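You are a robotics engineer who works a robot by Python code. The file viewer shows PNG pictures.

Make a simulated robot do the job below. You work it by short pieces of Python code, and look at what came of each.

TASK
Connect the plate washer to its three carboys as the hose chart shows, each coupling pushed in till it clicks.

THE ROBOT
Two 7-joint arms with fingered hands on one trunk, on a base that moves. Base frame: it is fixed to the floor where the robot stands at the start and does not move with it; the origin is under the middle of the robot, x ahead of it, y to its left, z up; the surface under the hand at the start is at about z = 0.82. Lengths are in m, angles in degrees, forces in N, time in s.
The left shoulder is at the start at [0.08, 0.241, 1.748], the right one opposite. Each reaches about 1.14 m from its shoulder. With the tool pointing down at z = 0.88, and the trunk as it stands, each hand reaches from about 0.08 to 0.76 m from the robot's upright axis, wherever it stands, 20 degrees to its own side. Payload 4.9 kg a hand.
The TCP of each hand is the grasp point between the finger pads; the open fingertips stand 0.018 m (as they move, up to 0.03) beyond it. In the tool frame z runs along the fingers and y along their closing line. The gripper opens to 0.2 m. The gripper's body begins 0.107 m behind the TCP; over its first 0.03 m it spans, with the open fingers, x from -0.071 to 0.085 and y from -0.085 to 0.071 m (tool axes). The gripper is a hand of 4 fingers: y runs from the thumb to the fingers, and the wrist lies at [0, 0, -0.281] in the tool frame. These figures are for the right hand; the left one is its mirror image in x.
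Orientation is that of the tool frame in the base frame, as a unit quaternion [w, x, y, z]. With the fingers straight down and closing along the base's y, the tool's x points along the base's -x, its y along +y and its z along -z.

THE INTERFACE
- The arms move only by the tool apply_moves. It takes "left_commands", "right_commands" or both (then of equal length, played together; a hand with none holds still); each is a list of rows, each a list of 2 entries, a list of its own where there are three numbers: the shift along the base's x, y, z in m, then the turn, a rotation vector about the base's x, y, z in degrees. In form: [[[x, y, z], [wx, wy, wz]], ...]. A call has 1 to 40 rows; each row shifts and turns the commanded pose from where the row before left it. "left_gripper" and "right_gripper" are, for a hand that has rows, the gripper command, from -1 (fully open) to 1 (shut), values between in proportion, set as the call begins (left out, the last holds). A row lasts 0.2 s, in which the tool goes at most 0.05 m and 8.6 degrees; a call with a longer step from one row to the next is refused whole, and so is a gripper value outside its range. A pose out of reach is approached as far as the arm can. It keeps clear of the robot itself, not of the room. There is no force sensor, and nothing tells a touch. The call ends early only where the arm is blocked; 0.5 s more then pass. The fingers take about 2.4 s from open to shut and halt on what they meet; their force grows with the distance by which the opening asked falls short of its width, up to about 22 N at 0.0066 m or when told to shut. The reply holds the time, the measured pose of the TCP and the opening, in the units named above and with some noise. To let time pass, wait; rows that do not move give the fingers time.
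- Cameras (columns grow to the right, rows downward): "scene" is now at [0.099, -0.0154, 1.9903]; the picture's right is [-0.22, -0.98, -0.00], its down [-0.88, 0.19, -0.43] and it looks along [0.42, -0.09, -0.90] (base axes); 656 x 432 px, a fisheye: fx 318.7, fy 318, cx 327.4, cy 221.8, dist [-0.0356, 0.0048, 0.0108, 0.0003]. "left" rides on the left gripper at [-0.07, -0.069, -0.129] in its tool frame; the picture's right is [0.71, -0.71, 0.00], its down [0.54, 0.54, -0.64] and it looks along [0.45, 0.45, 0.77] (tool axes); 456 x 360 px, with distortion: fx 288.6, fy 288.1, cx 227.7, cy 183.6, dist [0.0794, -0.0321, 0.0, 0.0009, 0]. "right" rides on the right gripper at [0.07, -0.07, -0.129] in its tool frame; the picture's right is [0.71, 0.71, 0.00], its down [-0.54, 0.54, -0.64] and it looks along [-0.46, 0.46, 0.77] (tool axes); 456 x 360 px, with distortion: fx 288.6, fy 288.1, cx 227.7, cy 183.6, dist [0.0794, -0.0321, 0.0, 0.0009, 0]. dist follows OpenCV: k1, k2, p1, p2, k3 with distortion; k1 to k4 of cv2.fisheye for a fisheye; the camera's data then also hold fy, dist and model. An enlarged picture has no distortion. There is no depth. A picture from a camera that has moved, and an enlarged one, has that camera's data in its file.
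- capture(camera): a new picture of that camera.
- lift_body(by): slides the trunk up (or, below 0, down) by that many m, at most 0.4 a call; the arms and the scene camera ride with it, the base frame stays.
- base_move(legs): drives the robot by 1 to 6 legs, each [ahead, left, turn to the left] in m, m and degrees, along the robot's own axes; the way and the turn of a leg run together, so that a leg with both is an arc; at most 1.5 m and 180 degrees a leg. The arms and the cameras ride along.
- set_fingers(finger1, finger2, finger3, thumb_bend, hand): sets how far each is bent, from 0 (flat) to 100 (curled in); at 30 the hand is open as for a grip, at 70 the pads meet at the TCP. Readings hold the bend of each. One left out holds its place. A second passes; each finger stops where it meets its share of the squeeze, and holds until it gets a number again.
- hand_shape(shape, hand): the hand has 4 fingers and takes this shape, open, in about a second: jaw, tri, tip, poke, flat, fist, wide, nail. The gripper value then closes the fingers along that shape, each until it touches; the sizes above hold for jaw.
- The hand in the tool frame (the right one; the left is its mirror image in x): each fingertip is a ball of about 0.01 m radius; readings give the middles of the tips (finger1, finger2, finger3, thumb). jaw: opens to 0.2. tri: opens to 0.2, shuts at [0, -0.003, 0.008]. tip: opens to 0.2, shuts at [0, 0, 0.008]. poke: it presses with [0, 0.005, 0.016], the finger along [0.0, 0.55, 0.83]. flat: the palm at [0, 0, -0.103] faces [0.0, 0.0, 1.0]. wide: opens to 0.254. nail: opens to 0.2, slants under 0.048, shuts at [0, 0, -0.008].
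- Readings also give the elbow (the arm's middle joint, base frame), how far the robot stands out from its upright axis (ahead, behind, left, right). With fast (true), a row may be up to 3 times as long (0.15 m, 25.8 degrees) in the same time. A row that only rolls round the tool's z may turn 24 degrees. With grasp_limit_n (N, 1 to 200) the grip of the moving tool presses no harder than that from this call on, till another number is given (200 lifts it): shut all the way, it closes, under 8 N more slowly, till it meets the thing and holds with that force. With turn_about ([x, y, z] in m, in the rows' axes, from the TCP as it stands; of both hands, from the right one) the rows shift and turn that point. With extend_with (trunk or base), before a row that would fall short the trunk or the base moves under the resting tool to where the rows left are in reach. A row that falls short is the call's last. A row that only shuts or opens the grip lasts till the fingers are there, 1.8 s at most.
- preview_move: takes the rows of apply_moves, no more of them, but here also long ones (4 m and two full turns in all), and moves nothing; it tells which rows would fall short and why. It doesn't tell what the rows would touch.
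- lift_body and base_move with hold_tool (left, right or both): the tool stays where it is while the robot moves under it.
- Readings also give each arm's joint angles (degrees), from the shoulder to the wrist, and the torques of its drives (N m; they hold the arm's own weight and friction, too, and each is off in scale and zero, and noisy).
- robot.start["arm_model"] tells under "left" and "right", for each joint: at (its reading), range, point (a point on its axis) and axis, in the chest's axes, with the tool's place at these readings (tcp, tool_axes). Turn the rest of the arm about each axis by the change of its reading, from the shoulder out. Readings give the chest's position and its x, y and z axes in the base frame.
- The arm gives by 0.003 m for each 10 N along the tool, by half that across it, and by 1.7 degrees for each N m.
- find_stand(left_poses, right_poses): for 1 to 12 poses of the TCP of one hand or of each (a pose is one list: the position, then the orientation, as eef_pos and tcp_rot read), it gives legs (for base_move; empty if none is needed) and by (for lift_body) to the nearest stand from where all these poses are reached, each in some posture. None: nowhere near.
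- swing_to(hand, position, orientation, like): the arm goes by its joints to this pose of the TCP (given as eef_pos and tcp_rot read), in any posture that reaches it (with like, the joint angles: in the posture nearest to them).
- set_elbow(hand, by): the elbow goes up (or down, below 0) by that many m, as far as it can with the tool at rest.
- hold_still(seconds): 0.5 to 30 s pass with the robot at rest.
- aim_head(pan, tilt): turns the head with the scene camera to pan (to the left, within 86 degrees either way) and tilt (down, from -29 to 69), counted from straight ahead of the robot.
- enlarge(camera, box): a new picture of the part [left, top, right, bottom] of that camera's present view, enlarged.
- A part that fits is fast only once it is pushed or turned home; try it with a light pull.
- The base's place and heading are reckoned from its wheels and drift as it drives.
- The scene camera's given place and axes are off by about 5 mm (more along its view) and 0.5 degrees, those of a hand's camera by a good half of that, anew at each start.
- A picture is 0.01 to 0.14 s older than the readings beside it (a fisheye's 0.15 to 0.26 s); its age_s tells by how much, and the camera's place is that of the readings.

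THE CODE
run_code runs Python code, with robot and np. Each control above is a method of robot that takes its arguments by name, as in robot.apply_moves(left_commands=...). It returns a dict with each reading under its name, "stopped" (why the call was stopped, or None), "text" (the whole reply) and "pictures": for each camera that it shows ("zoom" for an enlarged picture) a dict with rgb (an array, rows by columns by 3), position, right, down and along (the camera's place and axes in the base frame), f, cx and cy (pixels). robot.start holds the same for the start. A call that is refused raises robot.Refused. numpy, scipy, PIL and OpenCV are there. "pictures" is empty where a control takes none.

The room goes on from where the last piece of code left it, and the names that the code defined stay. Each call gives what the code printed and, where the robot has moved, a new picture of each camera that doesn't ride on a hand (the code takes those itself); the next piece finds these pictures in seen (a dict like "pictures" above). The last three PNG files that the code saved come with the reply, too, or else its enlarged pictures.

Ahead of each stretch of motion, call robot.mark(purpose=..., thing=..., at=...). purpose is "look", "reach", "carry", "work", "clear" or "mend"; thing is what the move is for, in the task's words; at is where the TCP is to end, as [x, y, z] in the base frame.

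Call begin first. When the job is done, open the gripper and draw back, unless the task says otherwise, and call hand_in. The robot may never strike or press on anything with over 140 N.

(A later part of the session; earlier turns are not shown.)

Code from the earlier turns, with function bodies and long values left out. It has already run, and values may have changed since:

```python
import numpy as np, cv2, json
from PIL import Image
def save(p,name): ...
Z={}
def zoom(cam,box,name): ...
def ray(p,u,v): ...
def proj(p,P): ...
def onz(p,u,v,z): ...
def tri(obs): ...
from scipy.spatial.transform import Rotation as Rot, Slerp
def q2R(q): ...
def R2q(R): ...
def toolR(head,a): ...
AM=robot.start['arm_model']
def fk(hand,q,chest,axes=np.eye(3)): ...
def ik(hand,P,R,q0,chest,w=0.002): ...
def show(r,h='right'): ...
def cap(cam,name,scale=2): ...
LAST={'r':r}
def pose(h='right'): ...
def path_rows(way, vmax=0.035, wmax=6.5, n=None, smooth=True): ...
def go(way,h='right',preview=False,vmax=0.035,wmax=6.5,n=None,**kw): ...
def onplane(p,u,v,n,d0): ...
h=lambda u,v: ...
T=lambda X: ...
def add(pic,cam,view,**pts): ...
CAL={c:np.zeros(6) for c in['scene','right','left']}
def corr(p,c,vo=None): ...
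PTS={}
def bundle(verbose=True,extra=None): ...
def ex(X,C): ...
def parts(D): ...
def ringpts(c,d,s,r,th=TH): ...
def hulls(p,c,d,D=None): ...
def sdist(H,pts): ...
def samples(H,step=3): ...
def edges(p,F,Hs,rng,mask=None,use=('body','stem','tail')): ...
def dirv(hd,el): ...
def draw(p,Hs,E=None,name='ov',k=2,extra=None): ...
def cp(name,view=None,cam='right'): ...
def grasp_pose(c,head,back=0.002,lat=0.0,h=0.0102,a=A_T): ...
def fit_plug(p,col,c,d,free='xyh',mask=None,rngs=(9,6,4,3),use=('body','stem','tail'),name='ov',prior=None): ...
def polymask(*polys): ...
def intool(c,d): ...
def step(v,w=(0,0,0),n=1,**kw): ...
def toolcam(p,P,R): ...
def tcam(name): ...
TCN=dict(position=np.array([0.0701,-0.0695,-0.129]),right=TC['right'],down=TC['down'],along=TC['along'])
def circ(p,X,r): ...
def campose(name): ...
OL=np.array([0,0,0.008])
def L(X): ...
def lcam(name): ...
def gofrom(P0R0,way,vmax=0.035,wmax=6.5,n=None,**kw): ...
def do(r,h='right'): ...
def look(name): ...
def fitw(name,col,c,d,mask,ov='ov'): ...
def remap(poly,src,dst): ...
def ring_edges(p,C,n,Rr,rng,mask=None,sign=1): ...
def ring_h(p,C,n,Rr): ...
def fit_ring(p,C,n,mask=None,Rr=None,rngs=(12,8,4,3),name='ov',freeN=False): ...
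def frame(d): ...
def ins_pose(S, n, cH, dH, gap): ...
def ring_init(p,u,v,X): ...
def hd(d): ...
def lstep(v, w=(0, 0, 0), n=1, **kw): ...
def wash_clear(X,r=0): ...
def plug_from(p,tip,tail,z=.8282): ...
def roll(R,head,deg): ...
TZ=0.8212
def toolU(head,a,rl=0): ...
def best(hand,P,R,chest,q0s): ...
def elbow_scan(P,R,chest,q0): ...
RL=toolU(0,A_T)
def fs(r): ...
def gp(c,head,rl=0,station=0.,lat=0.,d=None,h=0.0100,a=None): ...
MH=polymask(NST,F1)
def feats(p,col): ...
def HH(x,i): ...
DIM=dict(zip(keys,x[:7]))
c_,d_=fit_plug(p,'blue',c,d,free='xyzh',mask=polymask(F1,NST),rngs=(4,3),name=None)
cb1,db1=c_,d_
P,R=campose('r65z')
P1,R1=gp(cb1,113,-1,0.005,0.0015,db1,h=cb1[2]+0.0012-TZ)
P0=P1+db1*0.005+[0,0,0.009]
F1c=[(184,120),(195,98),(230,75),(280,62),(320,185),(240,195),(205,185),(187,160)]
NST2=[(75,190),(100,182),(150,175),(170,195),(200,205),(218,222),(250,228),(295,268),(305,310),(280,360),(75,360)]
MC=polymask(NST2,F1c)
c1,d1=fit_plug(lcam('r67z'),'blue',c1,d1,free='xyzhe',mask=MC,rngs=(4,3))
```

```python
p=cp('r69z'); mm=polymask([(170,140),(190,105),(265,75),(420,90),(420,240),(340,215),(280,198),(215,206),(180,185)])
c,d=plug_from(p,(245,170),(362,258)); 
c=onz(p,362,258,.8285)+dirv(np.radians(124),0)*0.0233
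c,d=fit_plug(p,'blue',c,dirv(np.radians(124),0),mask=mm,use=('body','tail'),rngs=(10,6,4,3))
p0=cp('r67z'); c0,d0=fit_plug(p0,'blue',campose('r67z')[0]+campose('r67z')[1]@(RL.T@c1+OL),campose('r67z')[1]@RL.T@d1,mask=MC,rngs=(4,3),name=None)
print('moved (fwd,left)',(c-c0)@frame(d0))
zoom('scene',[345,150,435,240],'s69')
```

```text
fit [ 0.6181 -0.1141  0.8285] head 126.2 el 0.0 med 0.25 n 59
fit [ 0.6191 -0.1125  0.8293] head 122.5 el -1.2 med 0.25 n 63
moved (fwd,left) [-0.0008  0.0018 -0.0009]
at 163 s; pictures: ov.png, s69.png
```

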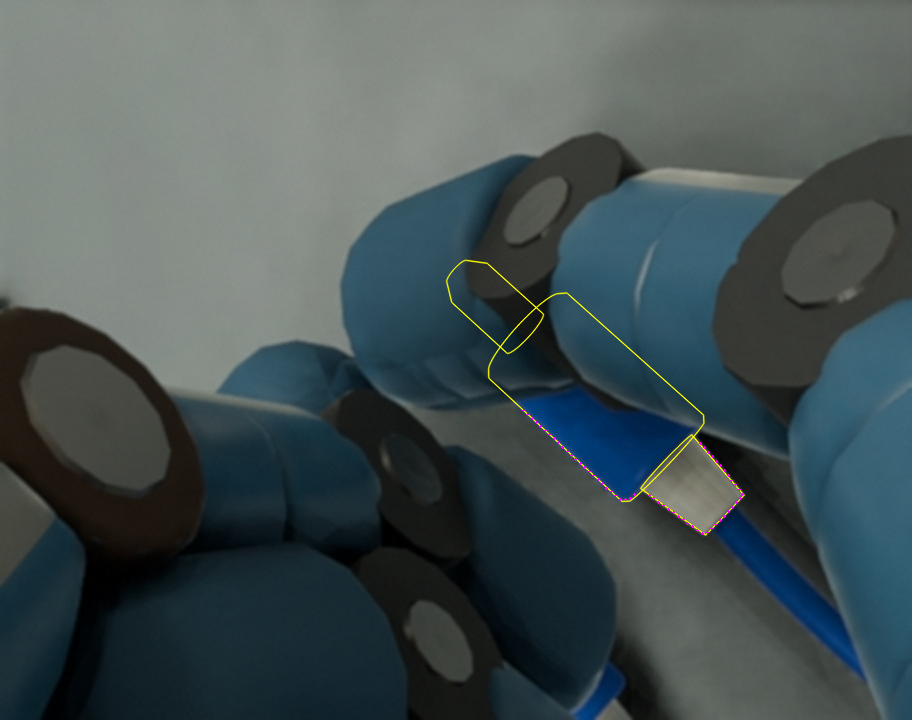

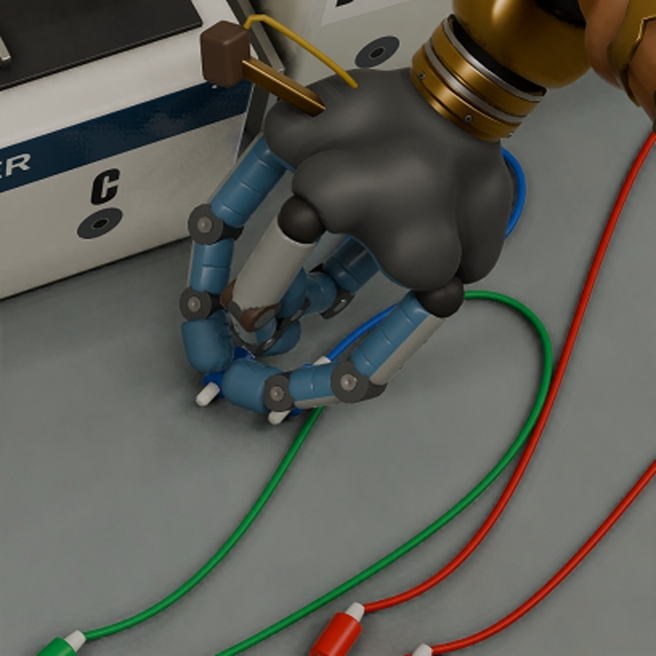

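```python
import inspect
print(DIM, CAL)
cap('scene','s100'); cap('right','r100'); cap('left','l100')
print({k:v for k,v in LAST['r'].items() if k not in('pictures','text')})
```

```text
{'Lb': np.float64(0.025936709689771256), 'Rb': np.float64(0.007846666051933019), 'Ls': np.float64(0.013035658202151513), 'Rs': np.float64(0.003629531964109841), 'Lt': np.float64(0.010270195495265592), 'Rt0': np.float64(0.0048810342794562275), 'Rt1': np.float64(0.0036003900477759878)} {'scene': array([-0.0016,  0.001 , -0.005 ,  0.0009, -0.0104, -0.0045]), 'right': array([ 0.0001,  0.0013,  0.0001,  0.0009, -0.0026,  0.0023]), 'left': array([-0.0009, -0.0007,  0.0005, -0.0003, -0.0006, -0.0028])}
{'stopped': None, 'clock': 163.0, 'left_eef_pos': [0.5198, 0.6371, 1.0119], 'left_tcp_rot': [-0.001, 0.0, 1.0, 0.002], 'left_opening': 0.1998, 'left_shape': 'jaw', 'left_bend': [30.0, 30.0, 30.0, 30.0], 'left_fingertips': [[-0.1104, 0.0, 0.0086], [0.0, 0.1097, 0.0086], [0.1106, 0.0001, 0.0081], [-0.0001, -0.1108, 0.0083]], 'left_joint angles': [8.6, 6.4, 17.2, 108.8, -2.1, -114.8, 63.4], 'left_joint torques': [1.07, 18.08, 1.02, 10.77, 0.02, 0.14, 0.22], 'left_elbow': [0.1656, 0.4623, 1.1575], 'right_eef_pos': [0.6044, -0.1025, 0.8644], 'right_tcp_rot': [-0.322, 0.925, 0.193, -0.058], 'right_opening': 0.0216, 'right_shape': 'fingers', 'right_bend': [72.0, 100.0, 72.0, 89.0], 'right_fingertips': [[0.0096, -0.0005, 0.0041], [0.0, -0.0218, -0.0647], [-0.0088, 0.0009, 0.0015], [0.0002, 0.0224, -0.0236]], 'right_joint angles': [50.2, 35.2, -64.2, 52.7, 67.4, -90.1, 59.5], 'right_joint torques': [0.03, 27.33, 5.35, 10.07, 1.17, -0.53, 0.16], 'right_elbow': [0.2818, -0.2272, 1.2448], 'trunk travel left (down, up)': [-0.616, 0.224], 'robot x, y, heading': [-0.0015, 0.1945, -0.1], 'stands out': [0.724, 0.3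, 0.561, 0.523], 'chest position': [0.0048, 0.1953, 1.5973], 'chest axes': [[1.0, -0.0004, -0.0036], [0.0004, 1.0, 0.0004], [0.0036, -0.0004, 1.0]], 'head pan, tilt': [-12.4, 64.3]}
at 163 s; pictures: s100.png, r100.png, l100.png
```

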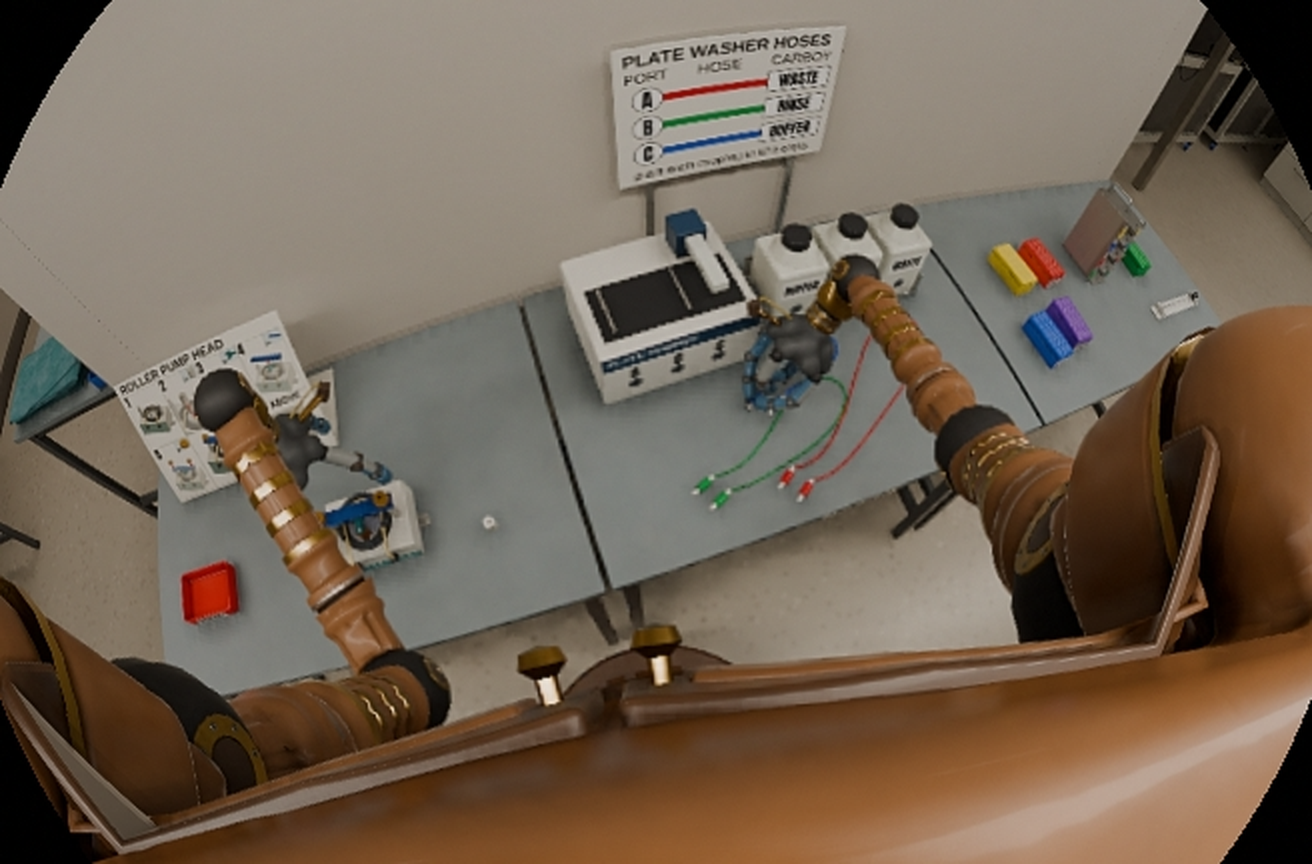

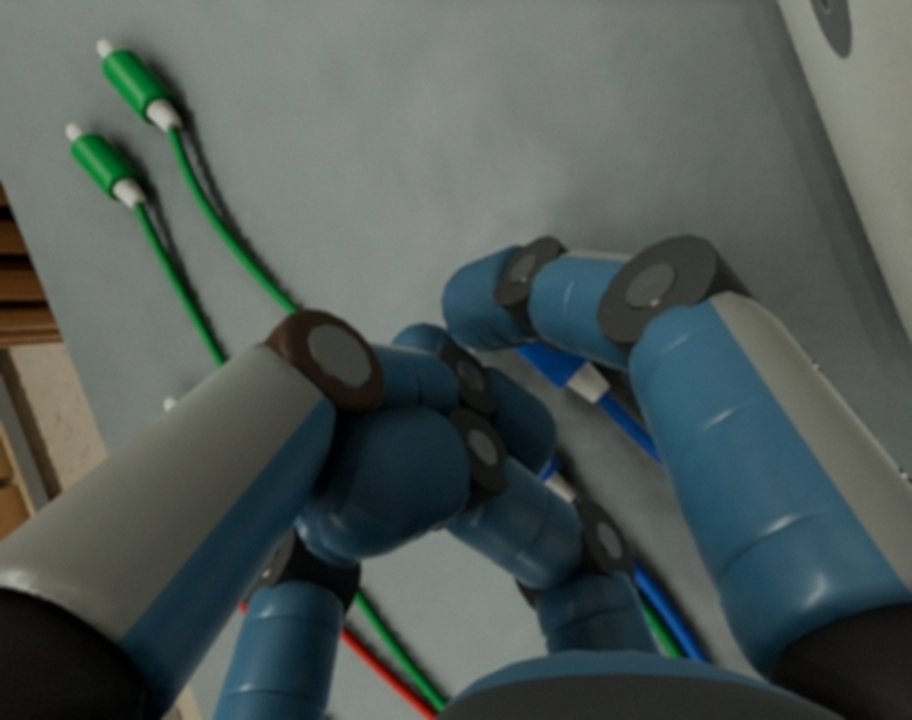

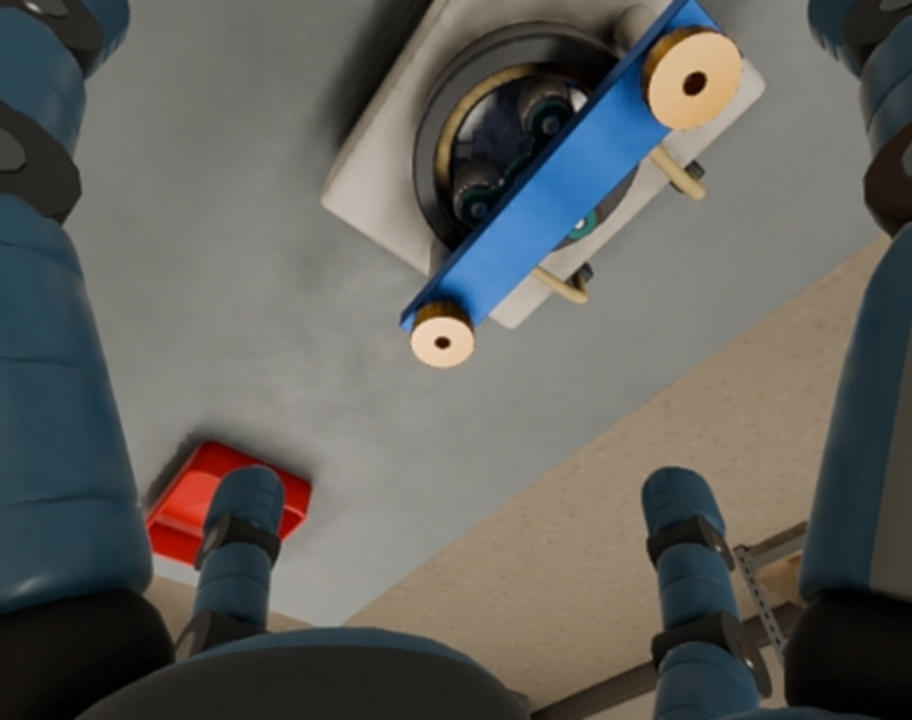

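```python
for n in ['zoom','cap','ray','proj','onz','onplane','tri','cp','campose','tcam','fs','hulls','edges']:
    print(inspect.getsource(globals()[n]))
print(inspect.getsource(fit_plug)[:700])
print(AM['left']['range'],AM['right']['range'])
print({k:np.round(v,4) for k,v in PTS.items()})
zoom('scene',[360,120,450,210],'z100')
zoom('scene',[100,170,210,260],'z101')
```

```text
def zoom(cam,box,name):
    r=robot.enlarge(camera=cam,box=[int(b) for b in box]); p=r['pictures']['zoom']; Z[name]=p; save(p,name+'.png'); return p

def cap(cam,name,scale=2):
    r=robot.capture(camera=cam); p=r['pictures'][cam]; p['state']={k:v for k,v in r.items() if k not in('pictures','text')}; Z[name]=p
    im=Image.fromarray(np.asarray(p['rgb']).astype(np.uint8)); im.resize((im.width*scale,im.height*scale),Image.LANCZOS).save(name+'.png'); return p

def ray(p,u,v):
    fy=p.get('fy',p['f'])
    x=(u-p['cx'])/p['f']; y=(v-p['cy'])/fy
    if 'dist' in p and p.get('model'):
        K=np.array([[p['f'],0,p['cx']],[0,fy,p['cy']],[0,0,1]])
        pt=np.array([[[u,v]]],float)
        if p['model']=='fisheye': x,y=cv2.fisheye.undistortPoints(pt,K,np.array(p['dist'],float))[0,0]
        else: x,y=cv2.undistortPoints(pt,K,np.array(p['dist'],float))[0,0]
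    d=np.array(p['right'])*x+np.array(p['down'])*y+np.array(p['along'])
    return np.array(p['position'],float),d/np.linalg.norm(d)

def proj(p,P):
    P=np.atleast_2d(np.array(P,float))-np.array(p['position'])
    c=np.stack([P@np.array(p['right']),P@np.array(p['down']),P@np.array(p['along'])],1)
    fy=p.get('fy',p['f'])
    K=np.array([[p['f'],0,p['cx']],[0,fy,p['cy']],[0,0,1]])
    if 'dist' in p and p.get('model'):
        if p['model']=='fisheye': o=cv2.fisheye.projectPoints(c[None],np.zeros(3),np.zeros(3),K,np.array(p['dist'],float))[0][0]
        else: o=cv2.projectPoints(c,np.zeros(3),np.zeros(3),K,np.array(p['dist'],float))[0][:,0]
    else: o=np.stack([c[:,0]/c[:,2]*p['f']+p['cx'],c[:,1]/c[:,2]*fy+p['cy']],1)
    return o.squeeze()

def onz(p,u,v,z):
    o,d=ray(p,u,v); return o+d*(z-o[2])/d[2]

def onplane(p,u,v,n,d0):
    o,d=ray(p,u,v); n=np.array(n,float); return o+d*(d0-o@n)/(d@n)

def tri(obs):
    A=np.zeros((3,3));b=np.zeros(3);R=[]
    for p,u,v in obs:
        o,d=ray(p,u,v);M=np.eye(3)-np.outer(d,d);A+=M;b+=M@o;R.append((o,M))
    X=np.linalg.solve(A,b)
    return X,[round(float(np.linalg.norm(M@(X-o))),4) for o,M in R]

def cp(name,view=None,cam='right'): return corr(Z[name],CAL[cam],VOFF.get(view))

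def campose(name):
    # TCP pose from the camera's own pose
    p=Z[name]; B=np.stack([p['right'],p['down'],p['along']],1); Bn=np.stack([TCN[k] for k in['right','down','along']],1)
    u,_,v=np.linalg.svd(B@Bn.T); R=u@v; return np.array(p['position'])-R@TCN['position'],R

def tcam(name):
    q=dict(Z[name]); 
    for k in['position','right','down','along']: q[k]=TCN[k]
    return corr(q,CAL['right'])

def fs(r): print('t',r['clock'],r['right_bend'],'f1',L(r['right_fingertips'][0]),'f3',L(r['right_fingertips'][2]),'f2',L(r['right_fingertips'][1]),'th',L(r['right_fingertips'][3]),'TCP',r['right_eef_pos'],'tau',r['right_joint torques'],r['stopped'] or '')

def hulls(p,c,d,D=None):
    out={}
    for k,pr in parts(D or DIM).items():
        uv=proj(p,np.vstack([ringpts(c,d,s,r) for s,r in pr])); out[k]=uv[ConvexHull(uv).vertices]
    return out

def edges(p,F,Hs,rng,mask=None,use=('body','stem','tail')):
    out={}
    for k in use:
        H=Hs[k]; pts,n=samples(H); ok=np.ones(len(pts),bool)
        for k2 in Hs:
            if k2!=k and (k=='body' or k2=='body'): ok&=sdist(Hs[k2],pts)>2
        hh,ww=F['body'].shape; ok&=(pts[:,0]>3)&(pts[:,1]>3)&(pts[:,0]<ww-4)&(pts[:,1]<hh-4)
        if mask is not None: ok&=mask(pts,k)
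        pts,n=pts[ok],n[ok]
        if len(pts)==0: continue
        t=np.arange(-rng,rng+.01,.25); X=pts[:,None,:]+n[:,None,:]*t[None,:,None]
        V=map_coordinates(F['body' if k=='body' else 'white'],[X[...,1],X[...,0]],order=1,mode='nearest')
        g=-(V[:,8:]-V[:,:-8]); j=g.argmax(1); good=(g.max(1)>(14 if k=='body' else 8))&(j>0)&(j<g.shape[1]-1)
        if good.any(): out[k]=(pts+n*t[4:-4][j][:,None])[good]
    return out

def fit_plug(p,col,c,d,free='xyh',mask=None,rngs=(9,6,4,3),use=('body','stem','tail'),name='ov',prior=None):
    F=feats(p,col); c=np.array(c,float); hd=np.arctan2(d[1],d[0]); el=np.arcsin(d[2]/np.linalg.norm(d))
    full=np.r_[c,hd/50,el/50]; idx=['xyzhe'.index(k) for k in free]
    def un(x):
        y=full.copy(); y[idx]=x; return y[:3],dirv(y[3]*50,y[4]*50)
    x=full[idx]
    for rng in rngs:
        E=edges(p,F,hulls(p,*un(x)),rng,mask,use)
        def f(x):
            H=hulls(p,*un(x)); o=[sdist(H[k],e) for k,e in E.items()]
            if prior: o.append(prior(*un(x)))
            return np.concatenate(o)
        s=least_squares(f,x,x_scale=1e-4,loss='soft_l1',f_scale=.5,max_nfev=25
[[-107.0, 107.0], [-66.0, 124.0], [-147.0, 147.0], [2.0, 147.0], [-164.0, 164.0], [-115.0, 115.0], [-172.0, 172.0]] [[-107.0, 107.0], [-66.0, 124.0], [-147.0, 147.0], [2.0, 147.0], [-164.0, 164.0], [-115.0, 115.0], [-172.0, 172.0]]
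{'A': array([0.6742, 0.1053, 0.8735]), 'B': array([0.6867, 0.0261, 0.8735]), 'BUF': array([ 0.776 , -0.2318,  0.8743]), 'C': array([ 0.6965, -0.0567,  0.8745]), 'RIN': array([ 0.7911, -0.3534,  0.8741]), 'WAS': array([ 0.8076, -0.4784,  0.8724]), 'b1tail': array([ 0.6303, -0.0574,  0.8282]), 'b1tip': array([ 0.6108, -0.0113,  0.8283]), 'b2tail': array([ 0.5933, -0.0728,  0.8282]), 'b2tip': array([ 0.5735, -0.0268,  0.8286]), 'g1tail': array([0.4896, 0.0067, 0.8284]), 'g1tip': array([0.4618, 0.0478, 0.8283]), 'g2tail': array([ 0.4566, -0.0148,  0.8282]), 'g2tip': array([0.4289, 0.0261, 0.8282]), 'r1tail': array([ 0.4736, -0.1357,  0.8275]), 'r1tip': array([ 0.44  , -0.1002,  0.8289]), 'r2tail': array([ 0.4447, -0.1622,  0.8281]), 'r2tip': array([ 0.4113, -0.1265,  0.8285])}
at 163 s; pictures: z100.png, z101.png
```

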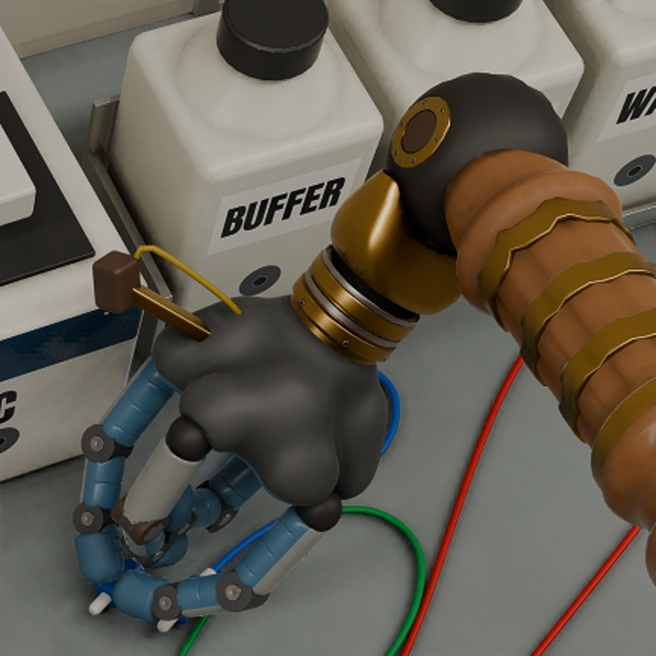

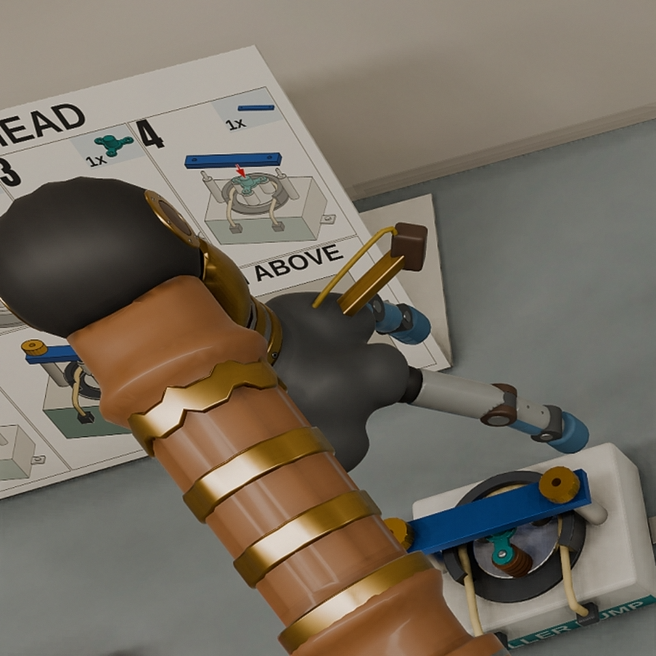

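```python
p=tcam('r100')
for nm,uv in dict(pip=(649,285),dip=(522,265)).items():
    print(nm,[np.round(onplane(p,*h(*uv),[0,1,0],-w),4) for w in(0.010,0.013)])
print('palm edge',onplane(p,*h(605,652),[0,0,1],-0.103))
def toolV(th): # fingers down, tool x heading th
    x=dirv(np.radians(th),0); z=np.array([0,0,-1.]); return np.stack([x,np.cross(z,x),z],1)
def toolX(head,a): return toolR(head,a)@Rot.from_rotvec([0,0,np.radians(45)]).as_matrix()
print('cam dir in X pose',toolX(0,0)@np.array([.07,-.07,0]))
qL=np.array(LAST['r']['left_joint angles']); qR0=np.array([10,10,-10,80,0,0,-20.])
for by in(0,-0.1,-0.2):
  for cz in(1.598,1.748):
    ch=np.array([0.005,by,cz]); print('base y',by,'chest',cz)
    for nm,P,R in [('b1',(0.615,-0.11,0.825),toolV(306)),('b1alt',(0.615,-0.11,0.825),toolV(126)),('g1',(0.47,0.024,0.825),toolV(302)),('r2',(0.424,-0.146,0.825),toolV(313)),('ho',(0.55,-0.13,0.93),toolV(220))]:
        q,e=ik('left',np.array(P),R,qL,ch); print('  L',nm,np.round(q),round(e,2),'elbow',np.round(fk('left',q,ch)[2][3],2))
    for nm,P,R in [('ho',(0.54,-0.14,0.93),toolX(40,10)),('A',(0.645,0.098,0.877),toolX(8.9,13)),('WAS',(0.775,-0.481,0.877),toolX(7.3,13)),('BUF',(0.745,-0.235,0.877),toolX(7.3,13))]:
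        q,e=ik('right',np.array(P),R,qR0,ch); print('  R',nm,np.round(q),round(e,2),'elbow',np.round(fk('right',q,ch)[2][3],2))
```

```text
pip [array([ 0.0555, -0.01  , -0.0473]), array([ 0.0562, -0.013 , -0.0516])]
dip [array([ 0.0321, -0.01  , -0.0118]), array([ 0.034 , -0.013 , -0.0178])]
palm edge [ 0.0378 -0.0164 -0.103 ]
cam dir in X pose [ 0.    -0.     0.099]
base y 0 chest 1.598
  L b1 [-57.  75. 145.  72. -68. -32. 170.] 7.24 elbow [ 0.33 -0.1   1.45]
  L b1alt [-33.  27.  -1.  52.   1. -80.  70.] 0.0 elbow [0.28 0.11 1.22]
  L g1 [-70.  70. 140.  90. -60. -45. 170.] 0.0 elbow [ 0.24 -0.13  1.41]
  L r2 [-80.  74. 145.  91. -45. -40. 170.] 7.6 elbow [ 0.18 -0.17  1.44]
  L ho [-43.  19.   6.  79.  -2. -99. 167.] 0.0 elbow [0.22 0.12 1.19]
  R ho [ 23. -20.  -3.  89.  90. -58.  27.] 0.0 elbow [-0.02 -0.19  1.16]
  R A [-19.   3. -28.  62.  80.  38.  70.] 0.0 elbow [ 0.13 -0.2   1.15]
  R WAS [ 17.  18.  29.  43.  92. -46.  15.] 0.0 elbow [ 0.24 -0.31  1.19]
  R BUF [ 15.  -1. -10.  65. 135. -16.  -4.] 0.01 elbow [ 0.12 -0.24  1.15]
base y 0 chest 1.748
  L b1 [-51.  57. 145.  49. -62. -24. 170.] 10.0 elbow [ 0.32 -0.02  1.48]
  L b1alt [-34.  39.   7.  11.  -6. -46.  68.] 3.73 elbow [0.34 0.07 1.43]
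  L g1 [105. -50. -42.  71. -42. -40. 170.] 4.29 elbow [ 0.19 -0.06  1.44]
  L r2 [-76.  55. 145.  64. -36. -31. 170.] 9.37 elbow [ 0.18 -0.09  1.47]
  L ho [-44.  23.  10.  53.  -4. -76. 166.] 0.0 elbow [0.24 0.1  1.35]
  R ho [ 28.  -6.  -9.  51. 104. -61.  -1.] 0.0 elbow [ 0.08 -0.23  1.3 ]
  R A [-46.  23.  10.  11.  38.  46. 111.] 3.69 elbow [ 0.23 -0.09  1.35]
  R WAS [ 23.  29.  54.  11.  78. -46. -12.] 7.37 elbow [ 0.29 -0.37  1.37]
  R BUF [ -7.  25.  74.  11.  97. -47. -31.] 2.97 elbow [ 0.28 -0.25  1.35]
base y -0.1 chest 1.598
  L b1 [-50.  75. 145.  75. -75. -33. 170.] 4.02 elbow [ 0.37 -0.17  1.45]
  L b1alt [-23.  19.  -3.  65.   1. -84.  62.] 0.0 elbow [0.25 0.07 1.19]
  L g1 [102. -55. -51.  95. -46. -63. 170.] 0.0 elbow [ 0.19 -0.19  1.32]
  L r2 [-76.  73. 145.  95. -49. -43. 170.] 3.85 elbow [ 0.2  -0.26  1.44]
  L ho [ -32.   12.    2.   90.   -0. -102.  160.] 0.0 elbow [0.19 0.08 1.17]
  R ho [ 22. -22. -14.  90.  91. -46.  25.] 0.0 elbow [-0.04 -0.28  1.17]
  R A [-48.  15.  -8.  46.  82.  46.  73.] 0.0 elbow [ 0.18 -0.22  1.18]
  R WAS [ 11.   9.  16.  54. 106. -33.  15.] 0.0 elbow [ 0.19 -0.37  1.16]
  R BUF [  6.   0. -16.  65.  14.  12. 123.] 0.01 elbow [ 0.12 -0.33  1.15]
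base y -0.1 chest 1.748
  L b1 [-45.  57. 145.  51. -69. -26. 170.] 6.95 elbow [ 0.35 -0.09  1.48]
  L b1alt [-26.  37.   9.  11.  -7. -47.  60.] 0.87 elbow [0.35 0.01 1.42]
  L g1 [105. -42. -48.  74. -36. -49. 170.] 2.93 elbow [ 0.18 -0.12  1.4 ]
  L r2 [-72.  55. 145.  70. -40. -36. 170.] 6.08 elbow [ 0.21 -0.18  1.46]
  L ho [-33.  13.   4.  66.  -1. -80. 159.] 0.0 elbow [0.2  0.07 1.32]
  R ho [ 35.  -8. -28.  52. 114. -51.  -7.] 0.0 elbow [ 0.07 -0.31  1.3 ]
  R A [-54.  27.  14.  11.  46.  43. 104.] 6.71 elbow [ 0.23 -0.15  1.37]
  R WAS [ 12.  27.  59.  11.  86. -45. -19.] 5.43 elbow [ 0.29 -0.42  1.36]
  R BUF [ -8.  22. -12.  11.  15.  41. 131.] 3.15 elbow [ 0.28 -0.3   1.35]
base y -0.2 chest 1.598
  L b1 [-42.  75. 145.  75. -83. -34. 170.] 1.16 elbow [ 0.41 -0.22  1.45]
  L b1alt [-14.  14.  -2.  72.   0. -86.  52.] 0.0 elbow [0.22 0.   1.17]
  L g1 [101. -41. -56.  98. -34. -75. 170.] 0.0 elbow [ 0.16 -0.22  1.24]
  L r2 [102. -64. -40.  99. -43. -53. 170.] 2.45 elbow [ 0.19 -0.33  1.37]
  L ho [ -20.    6.    0.   97.   -0. -103.  150.] 0.0 elbow [0.16 0.01 1.16]
  R ho [ 24. -22. -28.  87.  94. -34.  21.] 0.0 elbow [-0.04 -0.37  1.17]
  R A [-62.  36.  24.  11.  49.  49.  91.] 0.91 elbow [ 0.23 -0.19  1.26]
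  R WAS [  3.   5.   8.  60. 123. -21.   6.] 0.0 elbow [ 0.16 -0.45  1.16]
  R BUF [ -5.   4. -20.  60.  58.  21.  85.] 0.0 elbow [ 0.15 -0.42  1.16]
base y -0.2 chest 1.748
  L b1 [-36.  57. 145.  51. -77. -27. 170.] 4.33 elbow [ 0.38 -0.15  1.48]
  L b1alt [-17.  26.   4.  31.  -2. -57.  51.] 0.0 elbow [ 0.3  -0.02  1.36]
  L g1 [105. -33. -54.  75. -28. -57. 170.] 2.36 elbow [ 0.17 -0.16  1.36]
  L r2 [105. -52. -35.  77. -37. -38. 170.] 3.73 elbow [ 0.19 -0.27  1.45]
  L ho [-22.   7.   2.  74.  -0. -82. 150.] 0.0 elbow [0.17 0.01 1.31]
  R ho [ 90. -24. -50.  48.  81. -62. -11.] 0.0 elbow [ 0.11 -0.28  1.33]
  R A [-58.  31.  11.  11.  57.  41.  96.] 10.49 elbow [ 0.23 -0.22  1.39]
  R WAS [ -1.  26.  68.  11.  94. -44. -26.] 4.33 elbow [ 0.29 -0.48  1.36]
  R BUF [-22.  23.  -3.  11.  25.  40. 122.] 4.25 elbow [ 0.28 -0.36  1.36]
at 163 s; pictures: none, as the robot has not moved
```

```python
def toolX(head,a,k=0): return toolR(head,a)@Rot.from_rotvec([0,0,np.radians(45+90*k)]).as_matrix()
for k in range(4): print(k,'cam dir',np.round(toolX(0,0,k)@np.array([.07,-.07,0]),3))
for bx,by,cz in[(0,-0.05,1.598),(0.05,-0.05,1.64)]:
  ch=np.array([bx+0.005,by,cz]); print('base',bx,by,'chest',cz)
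  for k in(0,1,3):
    q0=np.array([10,10,-10,70,0,30,{0:130,1:-140,3:40}[k]*1.])
    for nm,P,R in [('ho40',(0.52,-0.16,0.93),toolX(40,5,k)),('ho10',(0.55,-0.16,0.93),toolX(10,5,k)),('A',(0.645,0.098,0.877),toolX(8.9,8,k)),('C',(0.67,-0.06,0.877),toolX(8.9,8,k)),('BUF',(0.745,-0.235,0.877),toolX(7.3,8,k)),('WAS',(0.775,-0.481,0.877),toolX(7.3,8,k))]:
        q,e=ik('right',np.array(P),R,q0,ch); print('  k',k,nm,np.round(q),round(e,2),'elbow',np.round(fk('right',q,ch)[2][3],2))
print(robot.start['text'][:1500])
```

```text
0 cam dir [ 0.    -0.     0.099]
1 cam dir [ 0.    -0.099  0.   ]
2 cam dir [ 0.     0.    -0.099]
3 cam dir [ 0.     0.099 -0.   ]
base 0 -0.05 chest 1.598
  k 0 ho40 [-53. -29.  28.  86. -26.  30. 170.] 0.0 elbow [-0.02 -0.45  1.19]
  k 0 ho10 [  1. -25. -11.  88.  -2.  21. 132.] 0.0 elbow [-0.07 -0.28  1.17]
  k 0 A [-39.  10. -15.  48.  73.  47.  81.] 0.0 elbow [ 0.17 -0.21  1.17]
  k 0 C [  2.  -3. -30.  63.  45.  28.  95.] 0.0 elbow [ 0.1  -0.27  1.15]
  k 0 BUF [  9.   1. -12.  60. -11.  21. 145.] 0.0 elbow [ 0.13 -0.29  1.15]
  k 0 WAS [ 58.  19. -55.  42. -25.  34. 170.] 0.0 elbow [ 0.2  -0.42  1.19]
  k 1 ho40 [ -52.  -29.   28.   86.  -26.   30. -100.] 0.0 elbow [-0.02 -0.45  1.19]
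  k 1 ho10 [   1.  -25.  -11.   88.   -2.   21. -138.] 0.0 elbow [-0.07 -0.28  1.17]
  k 1 A [ -95.   20.   78.   48.   20.   34. -170.] 0.01 elbow [ 0.11 -0.13  1.18]
  k 1 C [  33.   -5.  -57.   63.   36.   26. -170.] 0.01 elbow [ 0.09 -0.25  1.15]
  k 1 BUF [   9.    1.  -12.   60.  -11.   21. -125.] 0.0 elbow [ 0.13 -0.29  1.15]
  k 1 WAS [ 46.  16. -30.  42. -44.  37. -93.] 0.0 elbow [ 0.21 -0.39  1.18]
  k 3 ho40 [-52. -29.  28.  86. -26.  30.  80.] 0.0 elbow [-0.02 -0.45  1.19]
  k 3 ho10 [  1. -25. -11.  88.  -2.  21.  42.] 0.0 elbow [-0.07 -0.28  1.17]
  k 3 A [-39.  10. -15.  48.  73.  47.  -9.] 0.0 elbow [ 0.17 -0.21  1.17]
  k 3 C [  2.  -3. -30.  63.  45.  28.   5.] 0.0 elbow [ 0.1  -0.27  1.15]
  k 3 BUF [  9.   1. -12.  60. -11.  21.  55.] 0.0 elbow [ 0.13 -0.29  1.15]
  k 3 WAS [ 46.  16. -30.  42. -44.  37.  87.] 0.0 elbow [ 0.21 -0.39  1.18]
base 0.05 -0.05 chest 1.64
  k 0 ho40 [-42. -29.  20.  80. -28.  38. 167.] 0.0 elbow [ 0.01 -0.42  1.23]
  k 0 ho10 [  1. -27. -11.  81.  -2.  30. 132.] 0.0 elbow [-0.03 -0.28  1.22]
  k 0 A [-47.  11. -12.  39.  71.  53.  89.] 0.0 elbow [ 0.21 -0.19  1.21]
  k 0 C [  4.  -4. -34.  57.  39.  35. 102.] 0.0 elbow [ 0.13 -0.27  1.19]
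  k 0 BUF [  8.  -1. -11.  55.  -9.  28. 142.] 0.0 elbow [ 0.16 -0.29  1.19]
  k 0 WAS [ 50.  15. -35.  35. -38.  44. 170.] 0.0 elbow [ 0.24 -0.39  1.22]
  k 1 ho40 [ -42.  -29.   20.   80.  -28.   38. -103.] 0.0 elbow [ 0.01 -0.42  1.23]
  k 1 ho10 [   1.  -27.  -11.   81.   -2.   30. -138.] 0.0 elbow [-0.03 -0.28  1.22]
  k 1 A [ -91.   17.   65.   39.   29.   44. -170.] 0.01 elbow [ 0.16 -0.14  1.22]
  k 1 C [   4.   -4.  -34.   57.   39.   35. -168.] 0.0 elbow [ 0.13 -0.27  1.19]
  k 1 BUF [   8.   -1.  -11.   55.   -9.   28. -128.] 0.0 elbow [ 0.16 -0.29  1.19]
  k 1 WAS [ 46.  15. -25.  35. -43.  45. -98.] 0.0 elbow [ 0.25 -0.38  1.22]
  k 3 ho40 [-42. -29.  20.  80. -28.  38.  77.] 0.0 elbow [ 0.01 -0.42  1.23]
  k 3 ho10 [  1. -27. -11.  81.  -2.  30.  42.] 0.0 elbow [-0.03 -0.28  1.22]
  k 3 A [-47.  11. -12.  39.  71.  53.  -1.] 0.0 elbow [ 0.21 -0.19  1.21]
  k 3 C [  4.  -4. -34.  57.  39.  35.  12.] 0.0 elbow [ 0.13 -0.27  1.19]
  k 3 BUF [  8.  -1. -11.  55.  -9.  28.  52.] 0.0 elbow [ 0.16 -0.29  1.19]
  k 3 WAS [ 46.  15. -25.  35. -43.  45.  82.] 0.0 elbow [ 0.25 -0.38  1.22]
clock: 0.0
left_eef_pos: [0.6646, 0.1256, 1.1598]
left_tcp_rot: [-0.001, 0.0, 1.0, 0.002]
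left_opening: 0.1998
left_shape: jaw
left_bend: [30.0, 30.0, 30.0, 30.0]
left_fingertips: [[-0.1104, 0.0, 0.0086], [0.0, 0.1097, 0.0086], [0.1106, 0.0001, 0.0081], [-0.0001, -0.1108, 0.0083]]
left_joint angles: [-14.7, 19.8, 4.7, 90.3, -1.7, -109.9, 99.7]
left_joint torques: [1.22, 26.58, 1.49, 11.29, 0.02, 0.23, 0.22]
left_elbow: [0.2657, 0.1983, 1.3399]
right_eef_pos: [0.5429, -0.4249, 1.1559]
right_tcp_rot: [-0.002, 0.0, 1.0, 0.0]
right_opening: 0.1999
right_shape: jaw
right_bend: [30.0, 30.0, 30.0, 30.0]
right_fingertips: [[0.1087, -0.0002, 0.0077], [0.0009, 0.1084, 0.0081], [-0.109, 0.0003, 0.0078], [0.0002, -0.1099, 0.0082]]
right_joint angles: [21.2, 7.7, 0.6, 106.1, 0.0, -113.6, -111.8]
right_joint torques: [-0.09, 19.32, -1.33, 12.94, -0.01, 0.09, 0.07]
right_elbow: [0.1755, -0.2808, 1.3092]
trunk travel left (down, up): [-0.766, 0.074]
robot x, y, heading: [0.0006, -0.0036, -0.0]
stands out: [0.787, 0.3, 0.335, 0.547]
chest position: [0.0059, -0.0019, 1.7472]
chest axes: [[1.0, 0.0, -0.0037], [0.0, 1.0, 0.0009], [0.0037, -0.0009, 1.0]]
head pan, tilt: [-12.4, 64.3]
at 163 s; pictures: none, as the robot has not moved
```

```python
robot.mark(purpose='reach',thing='blue hose coupling',at=[0.53,0.24,0.99])
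r=robot.hand_shape(shape='nail',hand='left'); LAST['r']=r; show(r,'left')
way=[(np.array([0.53,0.24,0.99]),toolV(126))]
print(go(way,'left',preview=True)[:300])
r=go(way,'left',left_gripper=0.72,grasp_limit_n=5)
cap('left','l101'); zoom('left',[150,90,310,210],'z102'); print(Z['l101']['state']['left_fingertips'],Z['l101']['state']['left_opening'])
zoom('scene',[215,150,325,260],'z103')
```

```text
t 163.9 stopped None pos [0.5198, 0.6371, 1.012] rot [-0.001, 0.0, 1.0, 0.002] bend [0.0, 30.0, 0.0, 30.0] open 0.1998
 tips [[-0.1416, -0.0003, -0.01], [0.0, 0.1097, 0.0086], [0.1422, -0.0004, -0.0098], [-0.0001, -0.1108, 0.0083]]
 q [8.6, 6.4, 17.2, 108.8, -2.1, -114.8, 63.4] tau [1.09, 18.29, 0.62, 10.71, 0.02, 0.27, 0.19] chest [0.0048, 0.1953, 1.5973]
every row is in reach
left fingertips at the last pose, as now bent (base frame): [[0.614, 0.125, 1.0], [0.62, 0.304, 0.981], [0.447, 0.355, 1.0], [0.441, 0.175, 0.982]]
t 168.0 stopped None pos [0.5312, 0.2401, 0.9888] rot [-0.002, 0.455, 0.891, -0.001] bend [0.0, 70.0, 0.0, 59.0] open 0.0287
 tips [[-0.145, 0.0004, -0.0135], [-0.0008, 0.0235, -0.0076], [0.1461, -0.0002, -0.0128], [0.0001, -0.0237, -0.0076]]
 q [-16.6, 6.4, -7.5, 105.4, 1.0, -111.7, 60.4] tau [0.81, 18.84, 1.46, 10.68, -0.01, 0.23, 0.22] chest [0.0041, 0.1927, 1.5971]
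Traceback (most recent call last):
  File "code101", line 6, in <module>
    cap('left','l101'); zoom('left',[150,90,310,210],'z102'); print(Z['l101']['state']['left_fingertips'],Z['l101']['state']['left_opening'])
                                                                    ~~~~~~~~~~~~~~~~~~^^^^^^^^^^^^^^^^^^^
KeyError: 'left_fingertips'
at 168 s; pictures: scene, l101.png, z102.png
```

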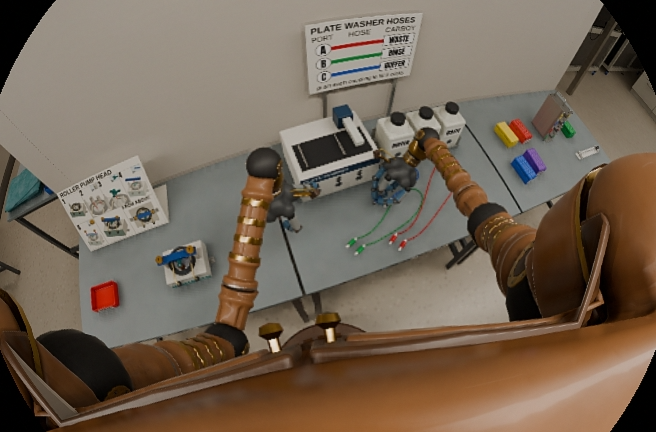

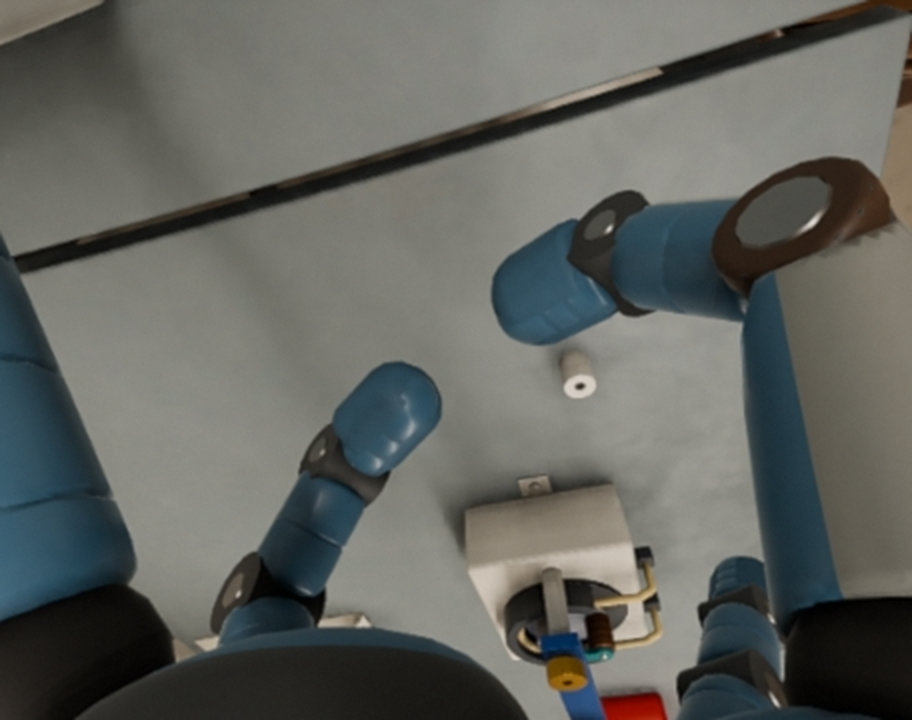

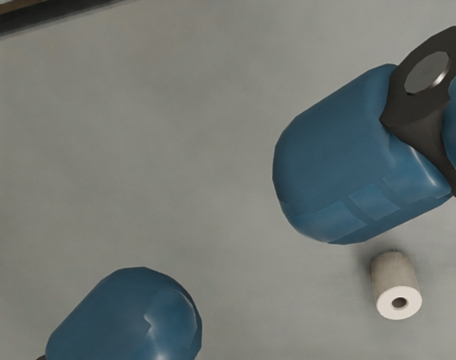

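```python
print(TCN)
print(Z['l101']['state'].keys())
def rel(p,P,R): return dict(position=R.T@(np.array(p['position'])-P),**{k:R.T@np.array(p[k]) for k in('right','down','along')})
S=[]
for p,s in[(robot.start['pictures']['left'],robot.start),(Z['l101'],LAST['r'])]:
    S.append(rel(p,np.array(s['left_eef_pos']),q2R(s['left_tcp_rot']))); print(S[-1])
for i in range(3):
    q=robot.capture(camera='left')['pictures']['left']; print(q['position'],q['right'],q['along'])
```

```text
{'position': array([ 0.07  , -0.0695, -0.129 ]), 'right': array([ 0.7084,  0.7058, -0.0009]), 'down': array([-0.5412,  0.5423, -0.6426]), 'along': array([-0.4531,  0.4558,  0.7661])}
dict_keys(['stopped', 'taken'])
{'position': array([-0.0706, -0.0679, -0.1297]), 'right': array([ 0.7076, -0.7066, -0.0036]), 'down': array([ 0.541 ,  0.545 , -0.6405]), 'along': array([0.4547, 0.4514, 0.7678])}
{'position': array([-0.0698, -0.0694, -0.1292]), 'right': array([ 0.7058, -0.7084,  0.0006]), 'down': array([ 0.5426,  0.5401, -0.6432]), 'along': array([0.4554, 0.4545, 0.7656])}
[0.5165 0.1429 1.1181] [-0.9877  0.1564  0.0038] [ 0.0977  0.6354 -0.766 ]
[0.5165 0.1429 1.1181] [-0.9877  0.1564  0.0038] [ 0.0977  0.6354 -0.766 ]
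[0.5165 0.1429 1.1181] [-0.9877  0.1564  0.0038] [ 0.0977  0.6354 -0.766 ]
at 168 s; pictures: none, as the robot has not moved
```

```python
TCL={k:np.array(Z and (0.75*S[1][k]+0.25*S[0][k])) for k in S[0]}
def tcamL(name):
    q=dict(Z[name]); q.update(TCL); return corr(q,CAL['left'])
p=tcamL('l101')
for nm,uv in dict(th_dip=(601,225),th_pip=(783,212),f2_dip=(317,452),f2_pip=(235,590)).items():
    print(nm,[np.round(onplane(p,*h(*uv),[1,0,0],-w),4) for w in(0.009,0.011,0.013)])
from PIL import ImageDraw
def overlay(p,name,balls=(),lines=(),scale=2):
    im=Image.fromarray(np.asarray(p['rgb']).astype(np.uint8)); im=im.resize((im.width*scale,im.height*scale),Image.LANCZOS); d=ImageDraw.Draw(im)
    for c,r_ in balls:
        c=np.array(c,float); v=c-np.array(p['position']); F=frame(v); D=np.linalg.norm(v); k=np.sqrt(1-(r_/D)**2)
        t=np.linspace(0,2*np.pi,40); X=c-v*(r_/D)**2+r_*k*(np.outer(np.cos(t),F[:,1])+np.outer(np.sin(t),F[:,2]))
        d.line([tuple((q+.5)*scale-.5) for q in proj(p,X)],fill=(255,255,0))
    for Ln in lines: d.line([tuple((q+.5)*scale-.5) for q in np.atleast_2d(proj(p,Ln))],fill=(255,0,0))
    im.save(name+'.png')
T=LAST['r']['left_fingertips']
zoom('left',[150,85,340,255],'z104')
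overlay(tcamL('z104'),'ov',[(T[1],.01),(T[3],.01)])
zoom('scene',[255,170,325,250],'z103')
```

```text
th_dip [array([-0.009 , -0.0504, -0.0137]), array([-0.011 , -0.051 , -0.0174]), array([-0.013 , -0.0516, -0.0212])]
th_pip [array([-0.009 , -0.0755, -0.0461]), array([-0.011 , -0.0753, -0.0487]), array([-0.013 , -0.075 , -0.0514])]
f2_dip [array([-0.009 ,  0.0502, -0.015 ]), array([-0.011 ,  0.0464, -0.0186]), array([-0.013 ,  0.0425, -0.0223])]
f2_pip [array([-0.009 ,  0.0757, -0.0472]), array([-0.011 ,  0.071 , -0.0498]), array([-0.013 ,  0.0664, -0.0524])]
at 168 s; pictures: z104.png, ov.png, z103.png
```

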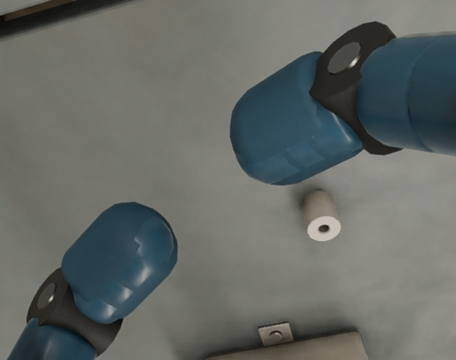

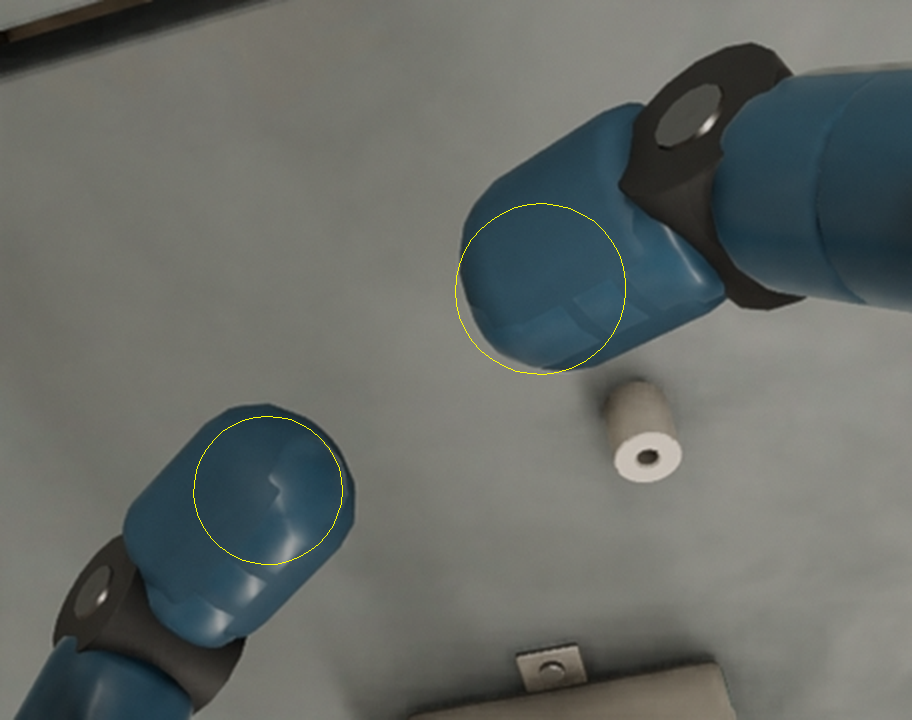

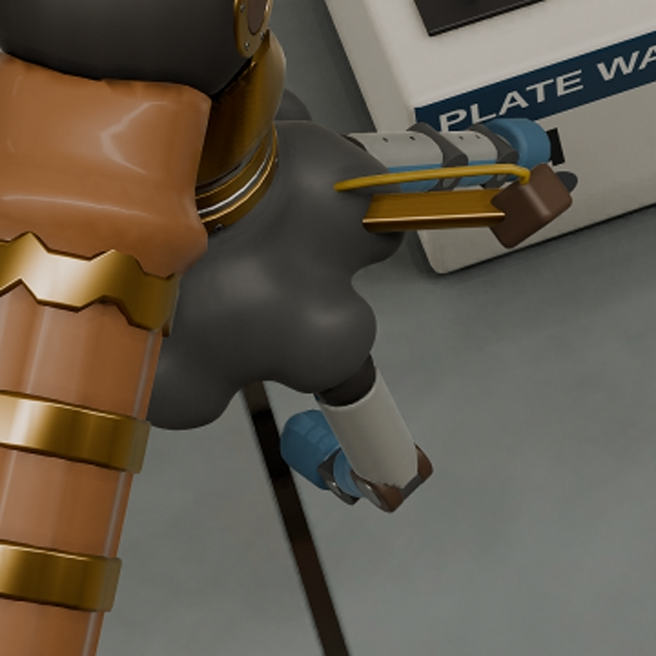

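```python
ch=np.array(LAST['r']['chest position']); q0=np.array(LAST['r']['right_joint angles'])
Pst=np.array([0.48,-0.115,0.99]); Rst=toolX(70,8,3)
qe,e=ik('right',Pst,Rst,np.array([0,-10,-10,85,-65,60,110.]),ch); print(np.round(qe),e,np.round(fk('right',qe,ch)[2][[3,5]],3))
for P1,R1 in[((0.50,-0.16,0.97),toolU(100,55)),((0.47,-0.20,0.97),toolU(80,55,-30)),((0.46,-0.22,0.99),toolU(60,55,-30))]:
    q1,e=ik('right',np.array(P1),R1,q0,ch); print('P1',P1,np.round(q1),round(e,3))
    print(np.round([fk('right',q1+(qe-q1)*s,ch)[0] for s in np.linspace(0,1,7)],3))
```

```text
[  91.    2.  -45.   77. -103.  113.  119.] 0.019289984961401777 [[ 0.108 -0.093  1.152]
 [ 0.385 -0.376  1.029]]
P1 (0.5, -0.16, 0.97) [  82.   17.  -64.   92.   49. -113.   72.] 0.001
[[ 0.5   -0.16   0.97 ]
 [ 0.622 -0.328  0.917]
 [ 0.678 -0.491  0.992]
 [ 0.703 -0.516  1.118]
 [ 0.709 -0.395  1.167]
 [ 0.647 -0.227  1.094]
 [ 0.48  -0.115  0.99 ]]
P1 (0.47, -0.2, 0.97) [  75.  -10.  -21.  107.   42. -102.   45.] 0.001
[[ 0.47  -0.2    0.97 ]
 [ 0.502 -0.397  0.919]
 [ 0.511 -0.55   0.992]
 [ 0.565 -0.562  1.12 ]
 [ 0.638 -0.427  1.172]
 [ 0.627 -0.236  1.099]
 [ 0.48  -0.115  0.99 ]]
P1 (0.46, -0.22, 0.99) [ 74. -18. -16. 117.  39. -92.  56.] 0.001
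[[ 0.46  -0.22   0.99 ]
 [ 0.476 -0.413  0.959]
 [ 0.485 -0.545  1.039]
 [ 0.546 -0.542  1.156]
 [ 0.626 -0.406  1.192]
 [ 0.622 -0.226  1.107]
 [ 0.48  -0.115  0.99 ]]
at 168 s; pictures: none, as the robot has not moved
```

```python
Pst=np.array([0.45,-0.095,0.98]); Rst=toolX(35,8,3)
qe,e=ik('right',Pst,Rst,np.array([0,-20,-10,90,-45,50,100.]),ch); print(np.round(qe),e,np.round(fk('right',qe,ch)[2][[3,5]],3))
for P1,R1 in[((0.50,-0.14,0.98),toolU(45,50,-45)),((0.50,-0.13,0.98),toolU(30,48,-70)),((0.50,-0.13,0.98),toolU(20,45,-90))]:
    q1,e=ik('right',np.array(P1),R1,q0,ch); print('P1',P1,np.round(q1),round(e,3))
    print(np.round([fk('right',q1+(qe-q1)*s,ch)[0] for s in np.linspace(0,1,6)],3))
way=[(np.array([0.575,-0.108,0.905]),toolU(107,52)),(np.array([0.52,-0.13,0.97]),toolU(70,52,-20)),(np.array([0.50,-0.13,0.98]),toolU(30,48,-70))]
print(go(way,preview=True))
```

```text
[-11. -32.  30.  97. -69.  56. 116.] 0.0007341784144235924 [[-0.121 -0.107  1.199]
 [ 0.222 -0.254  1.019]]
P1 (0.5, -0.14, 0.98) [ 66. -34. -17. 118.  45. -59.  49.] 0.001
[[ 0.5   -0.14   0.98 ]
 [ 0.436 -0.241  0.912]
 [ 0.419 -0.319  0.94 ]
 [ 0.456 -0.312  1.004]
 [ 0.487 -0.214  1.027]
 [ 0.45  -0.095  0.98 ]]
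P1 (0.5, -0.13, 0.98) [ 73. -44. -20. 109.  82. -35.  -5.] 0.002
[[ 0.5   -0.13   0.98 ]
 [ 0.398 -0.187  0.876]
 [ 0.355 -0.28   0.898]
 [ 0.4   -0.299  0.98 ]
 [ 0.457 -0.212  1.023]
 [ 0.45  -0.095  0.98 ]]
P1 (0.5, -0.13, 0.98) [ 24. -32. -13.  95.  24.  30.  62.] 0.002
[[ 0.5   -0.13   0.98 ]
 [ 0.495 -0.141  1.018]
 [ 0.492 -0.131  1.043]
 [ 0.485 -0.11   1.045]
 [ 0.472 -0.093  1.023]
 [ 0.45  -0.095  0.98 ]]
every row is in reach
right fingertips at the last pose, as now bent (base frame): [[0.505, -0.133, 0.988], [0.448, -0.092, 1.0], [0.5, -0.129, 0.97], [0.472, -0.144, 0.979]]
at 168 s; pictures: scene
```

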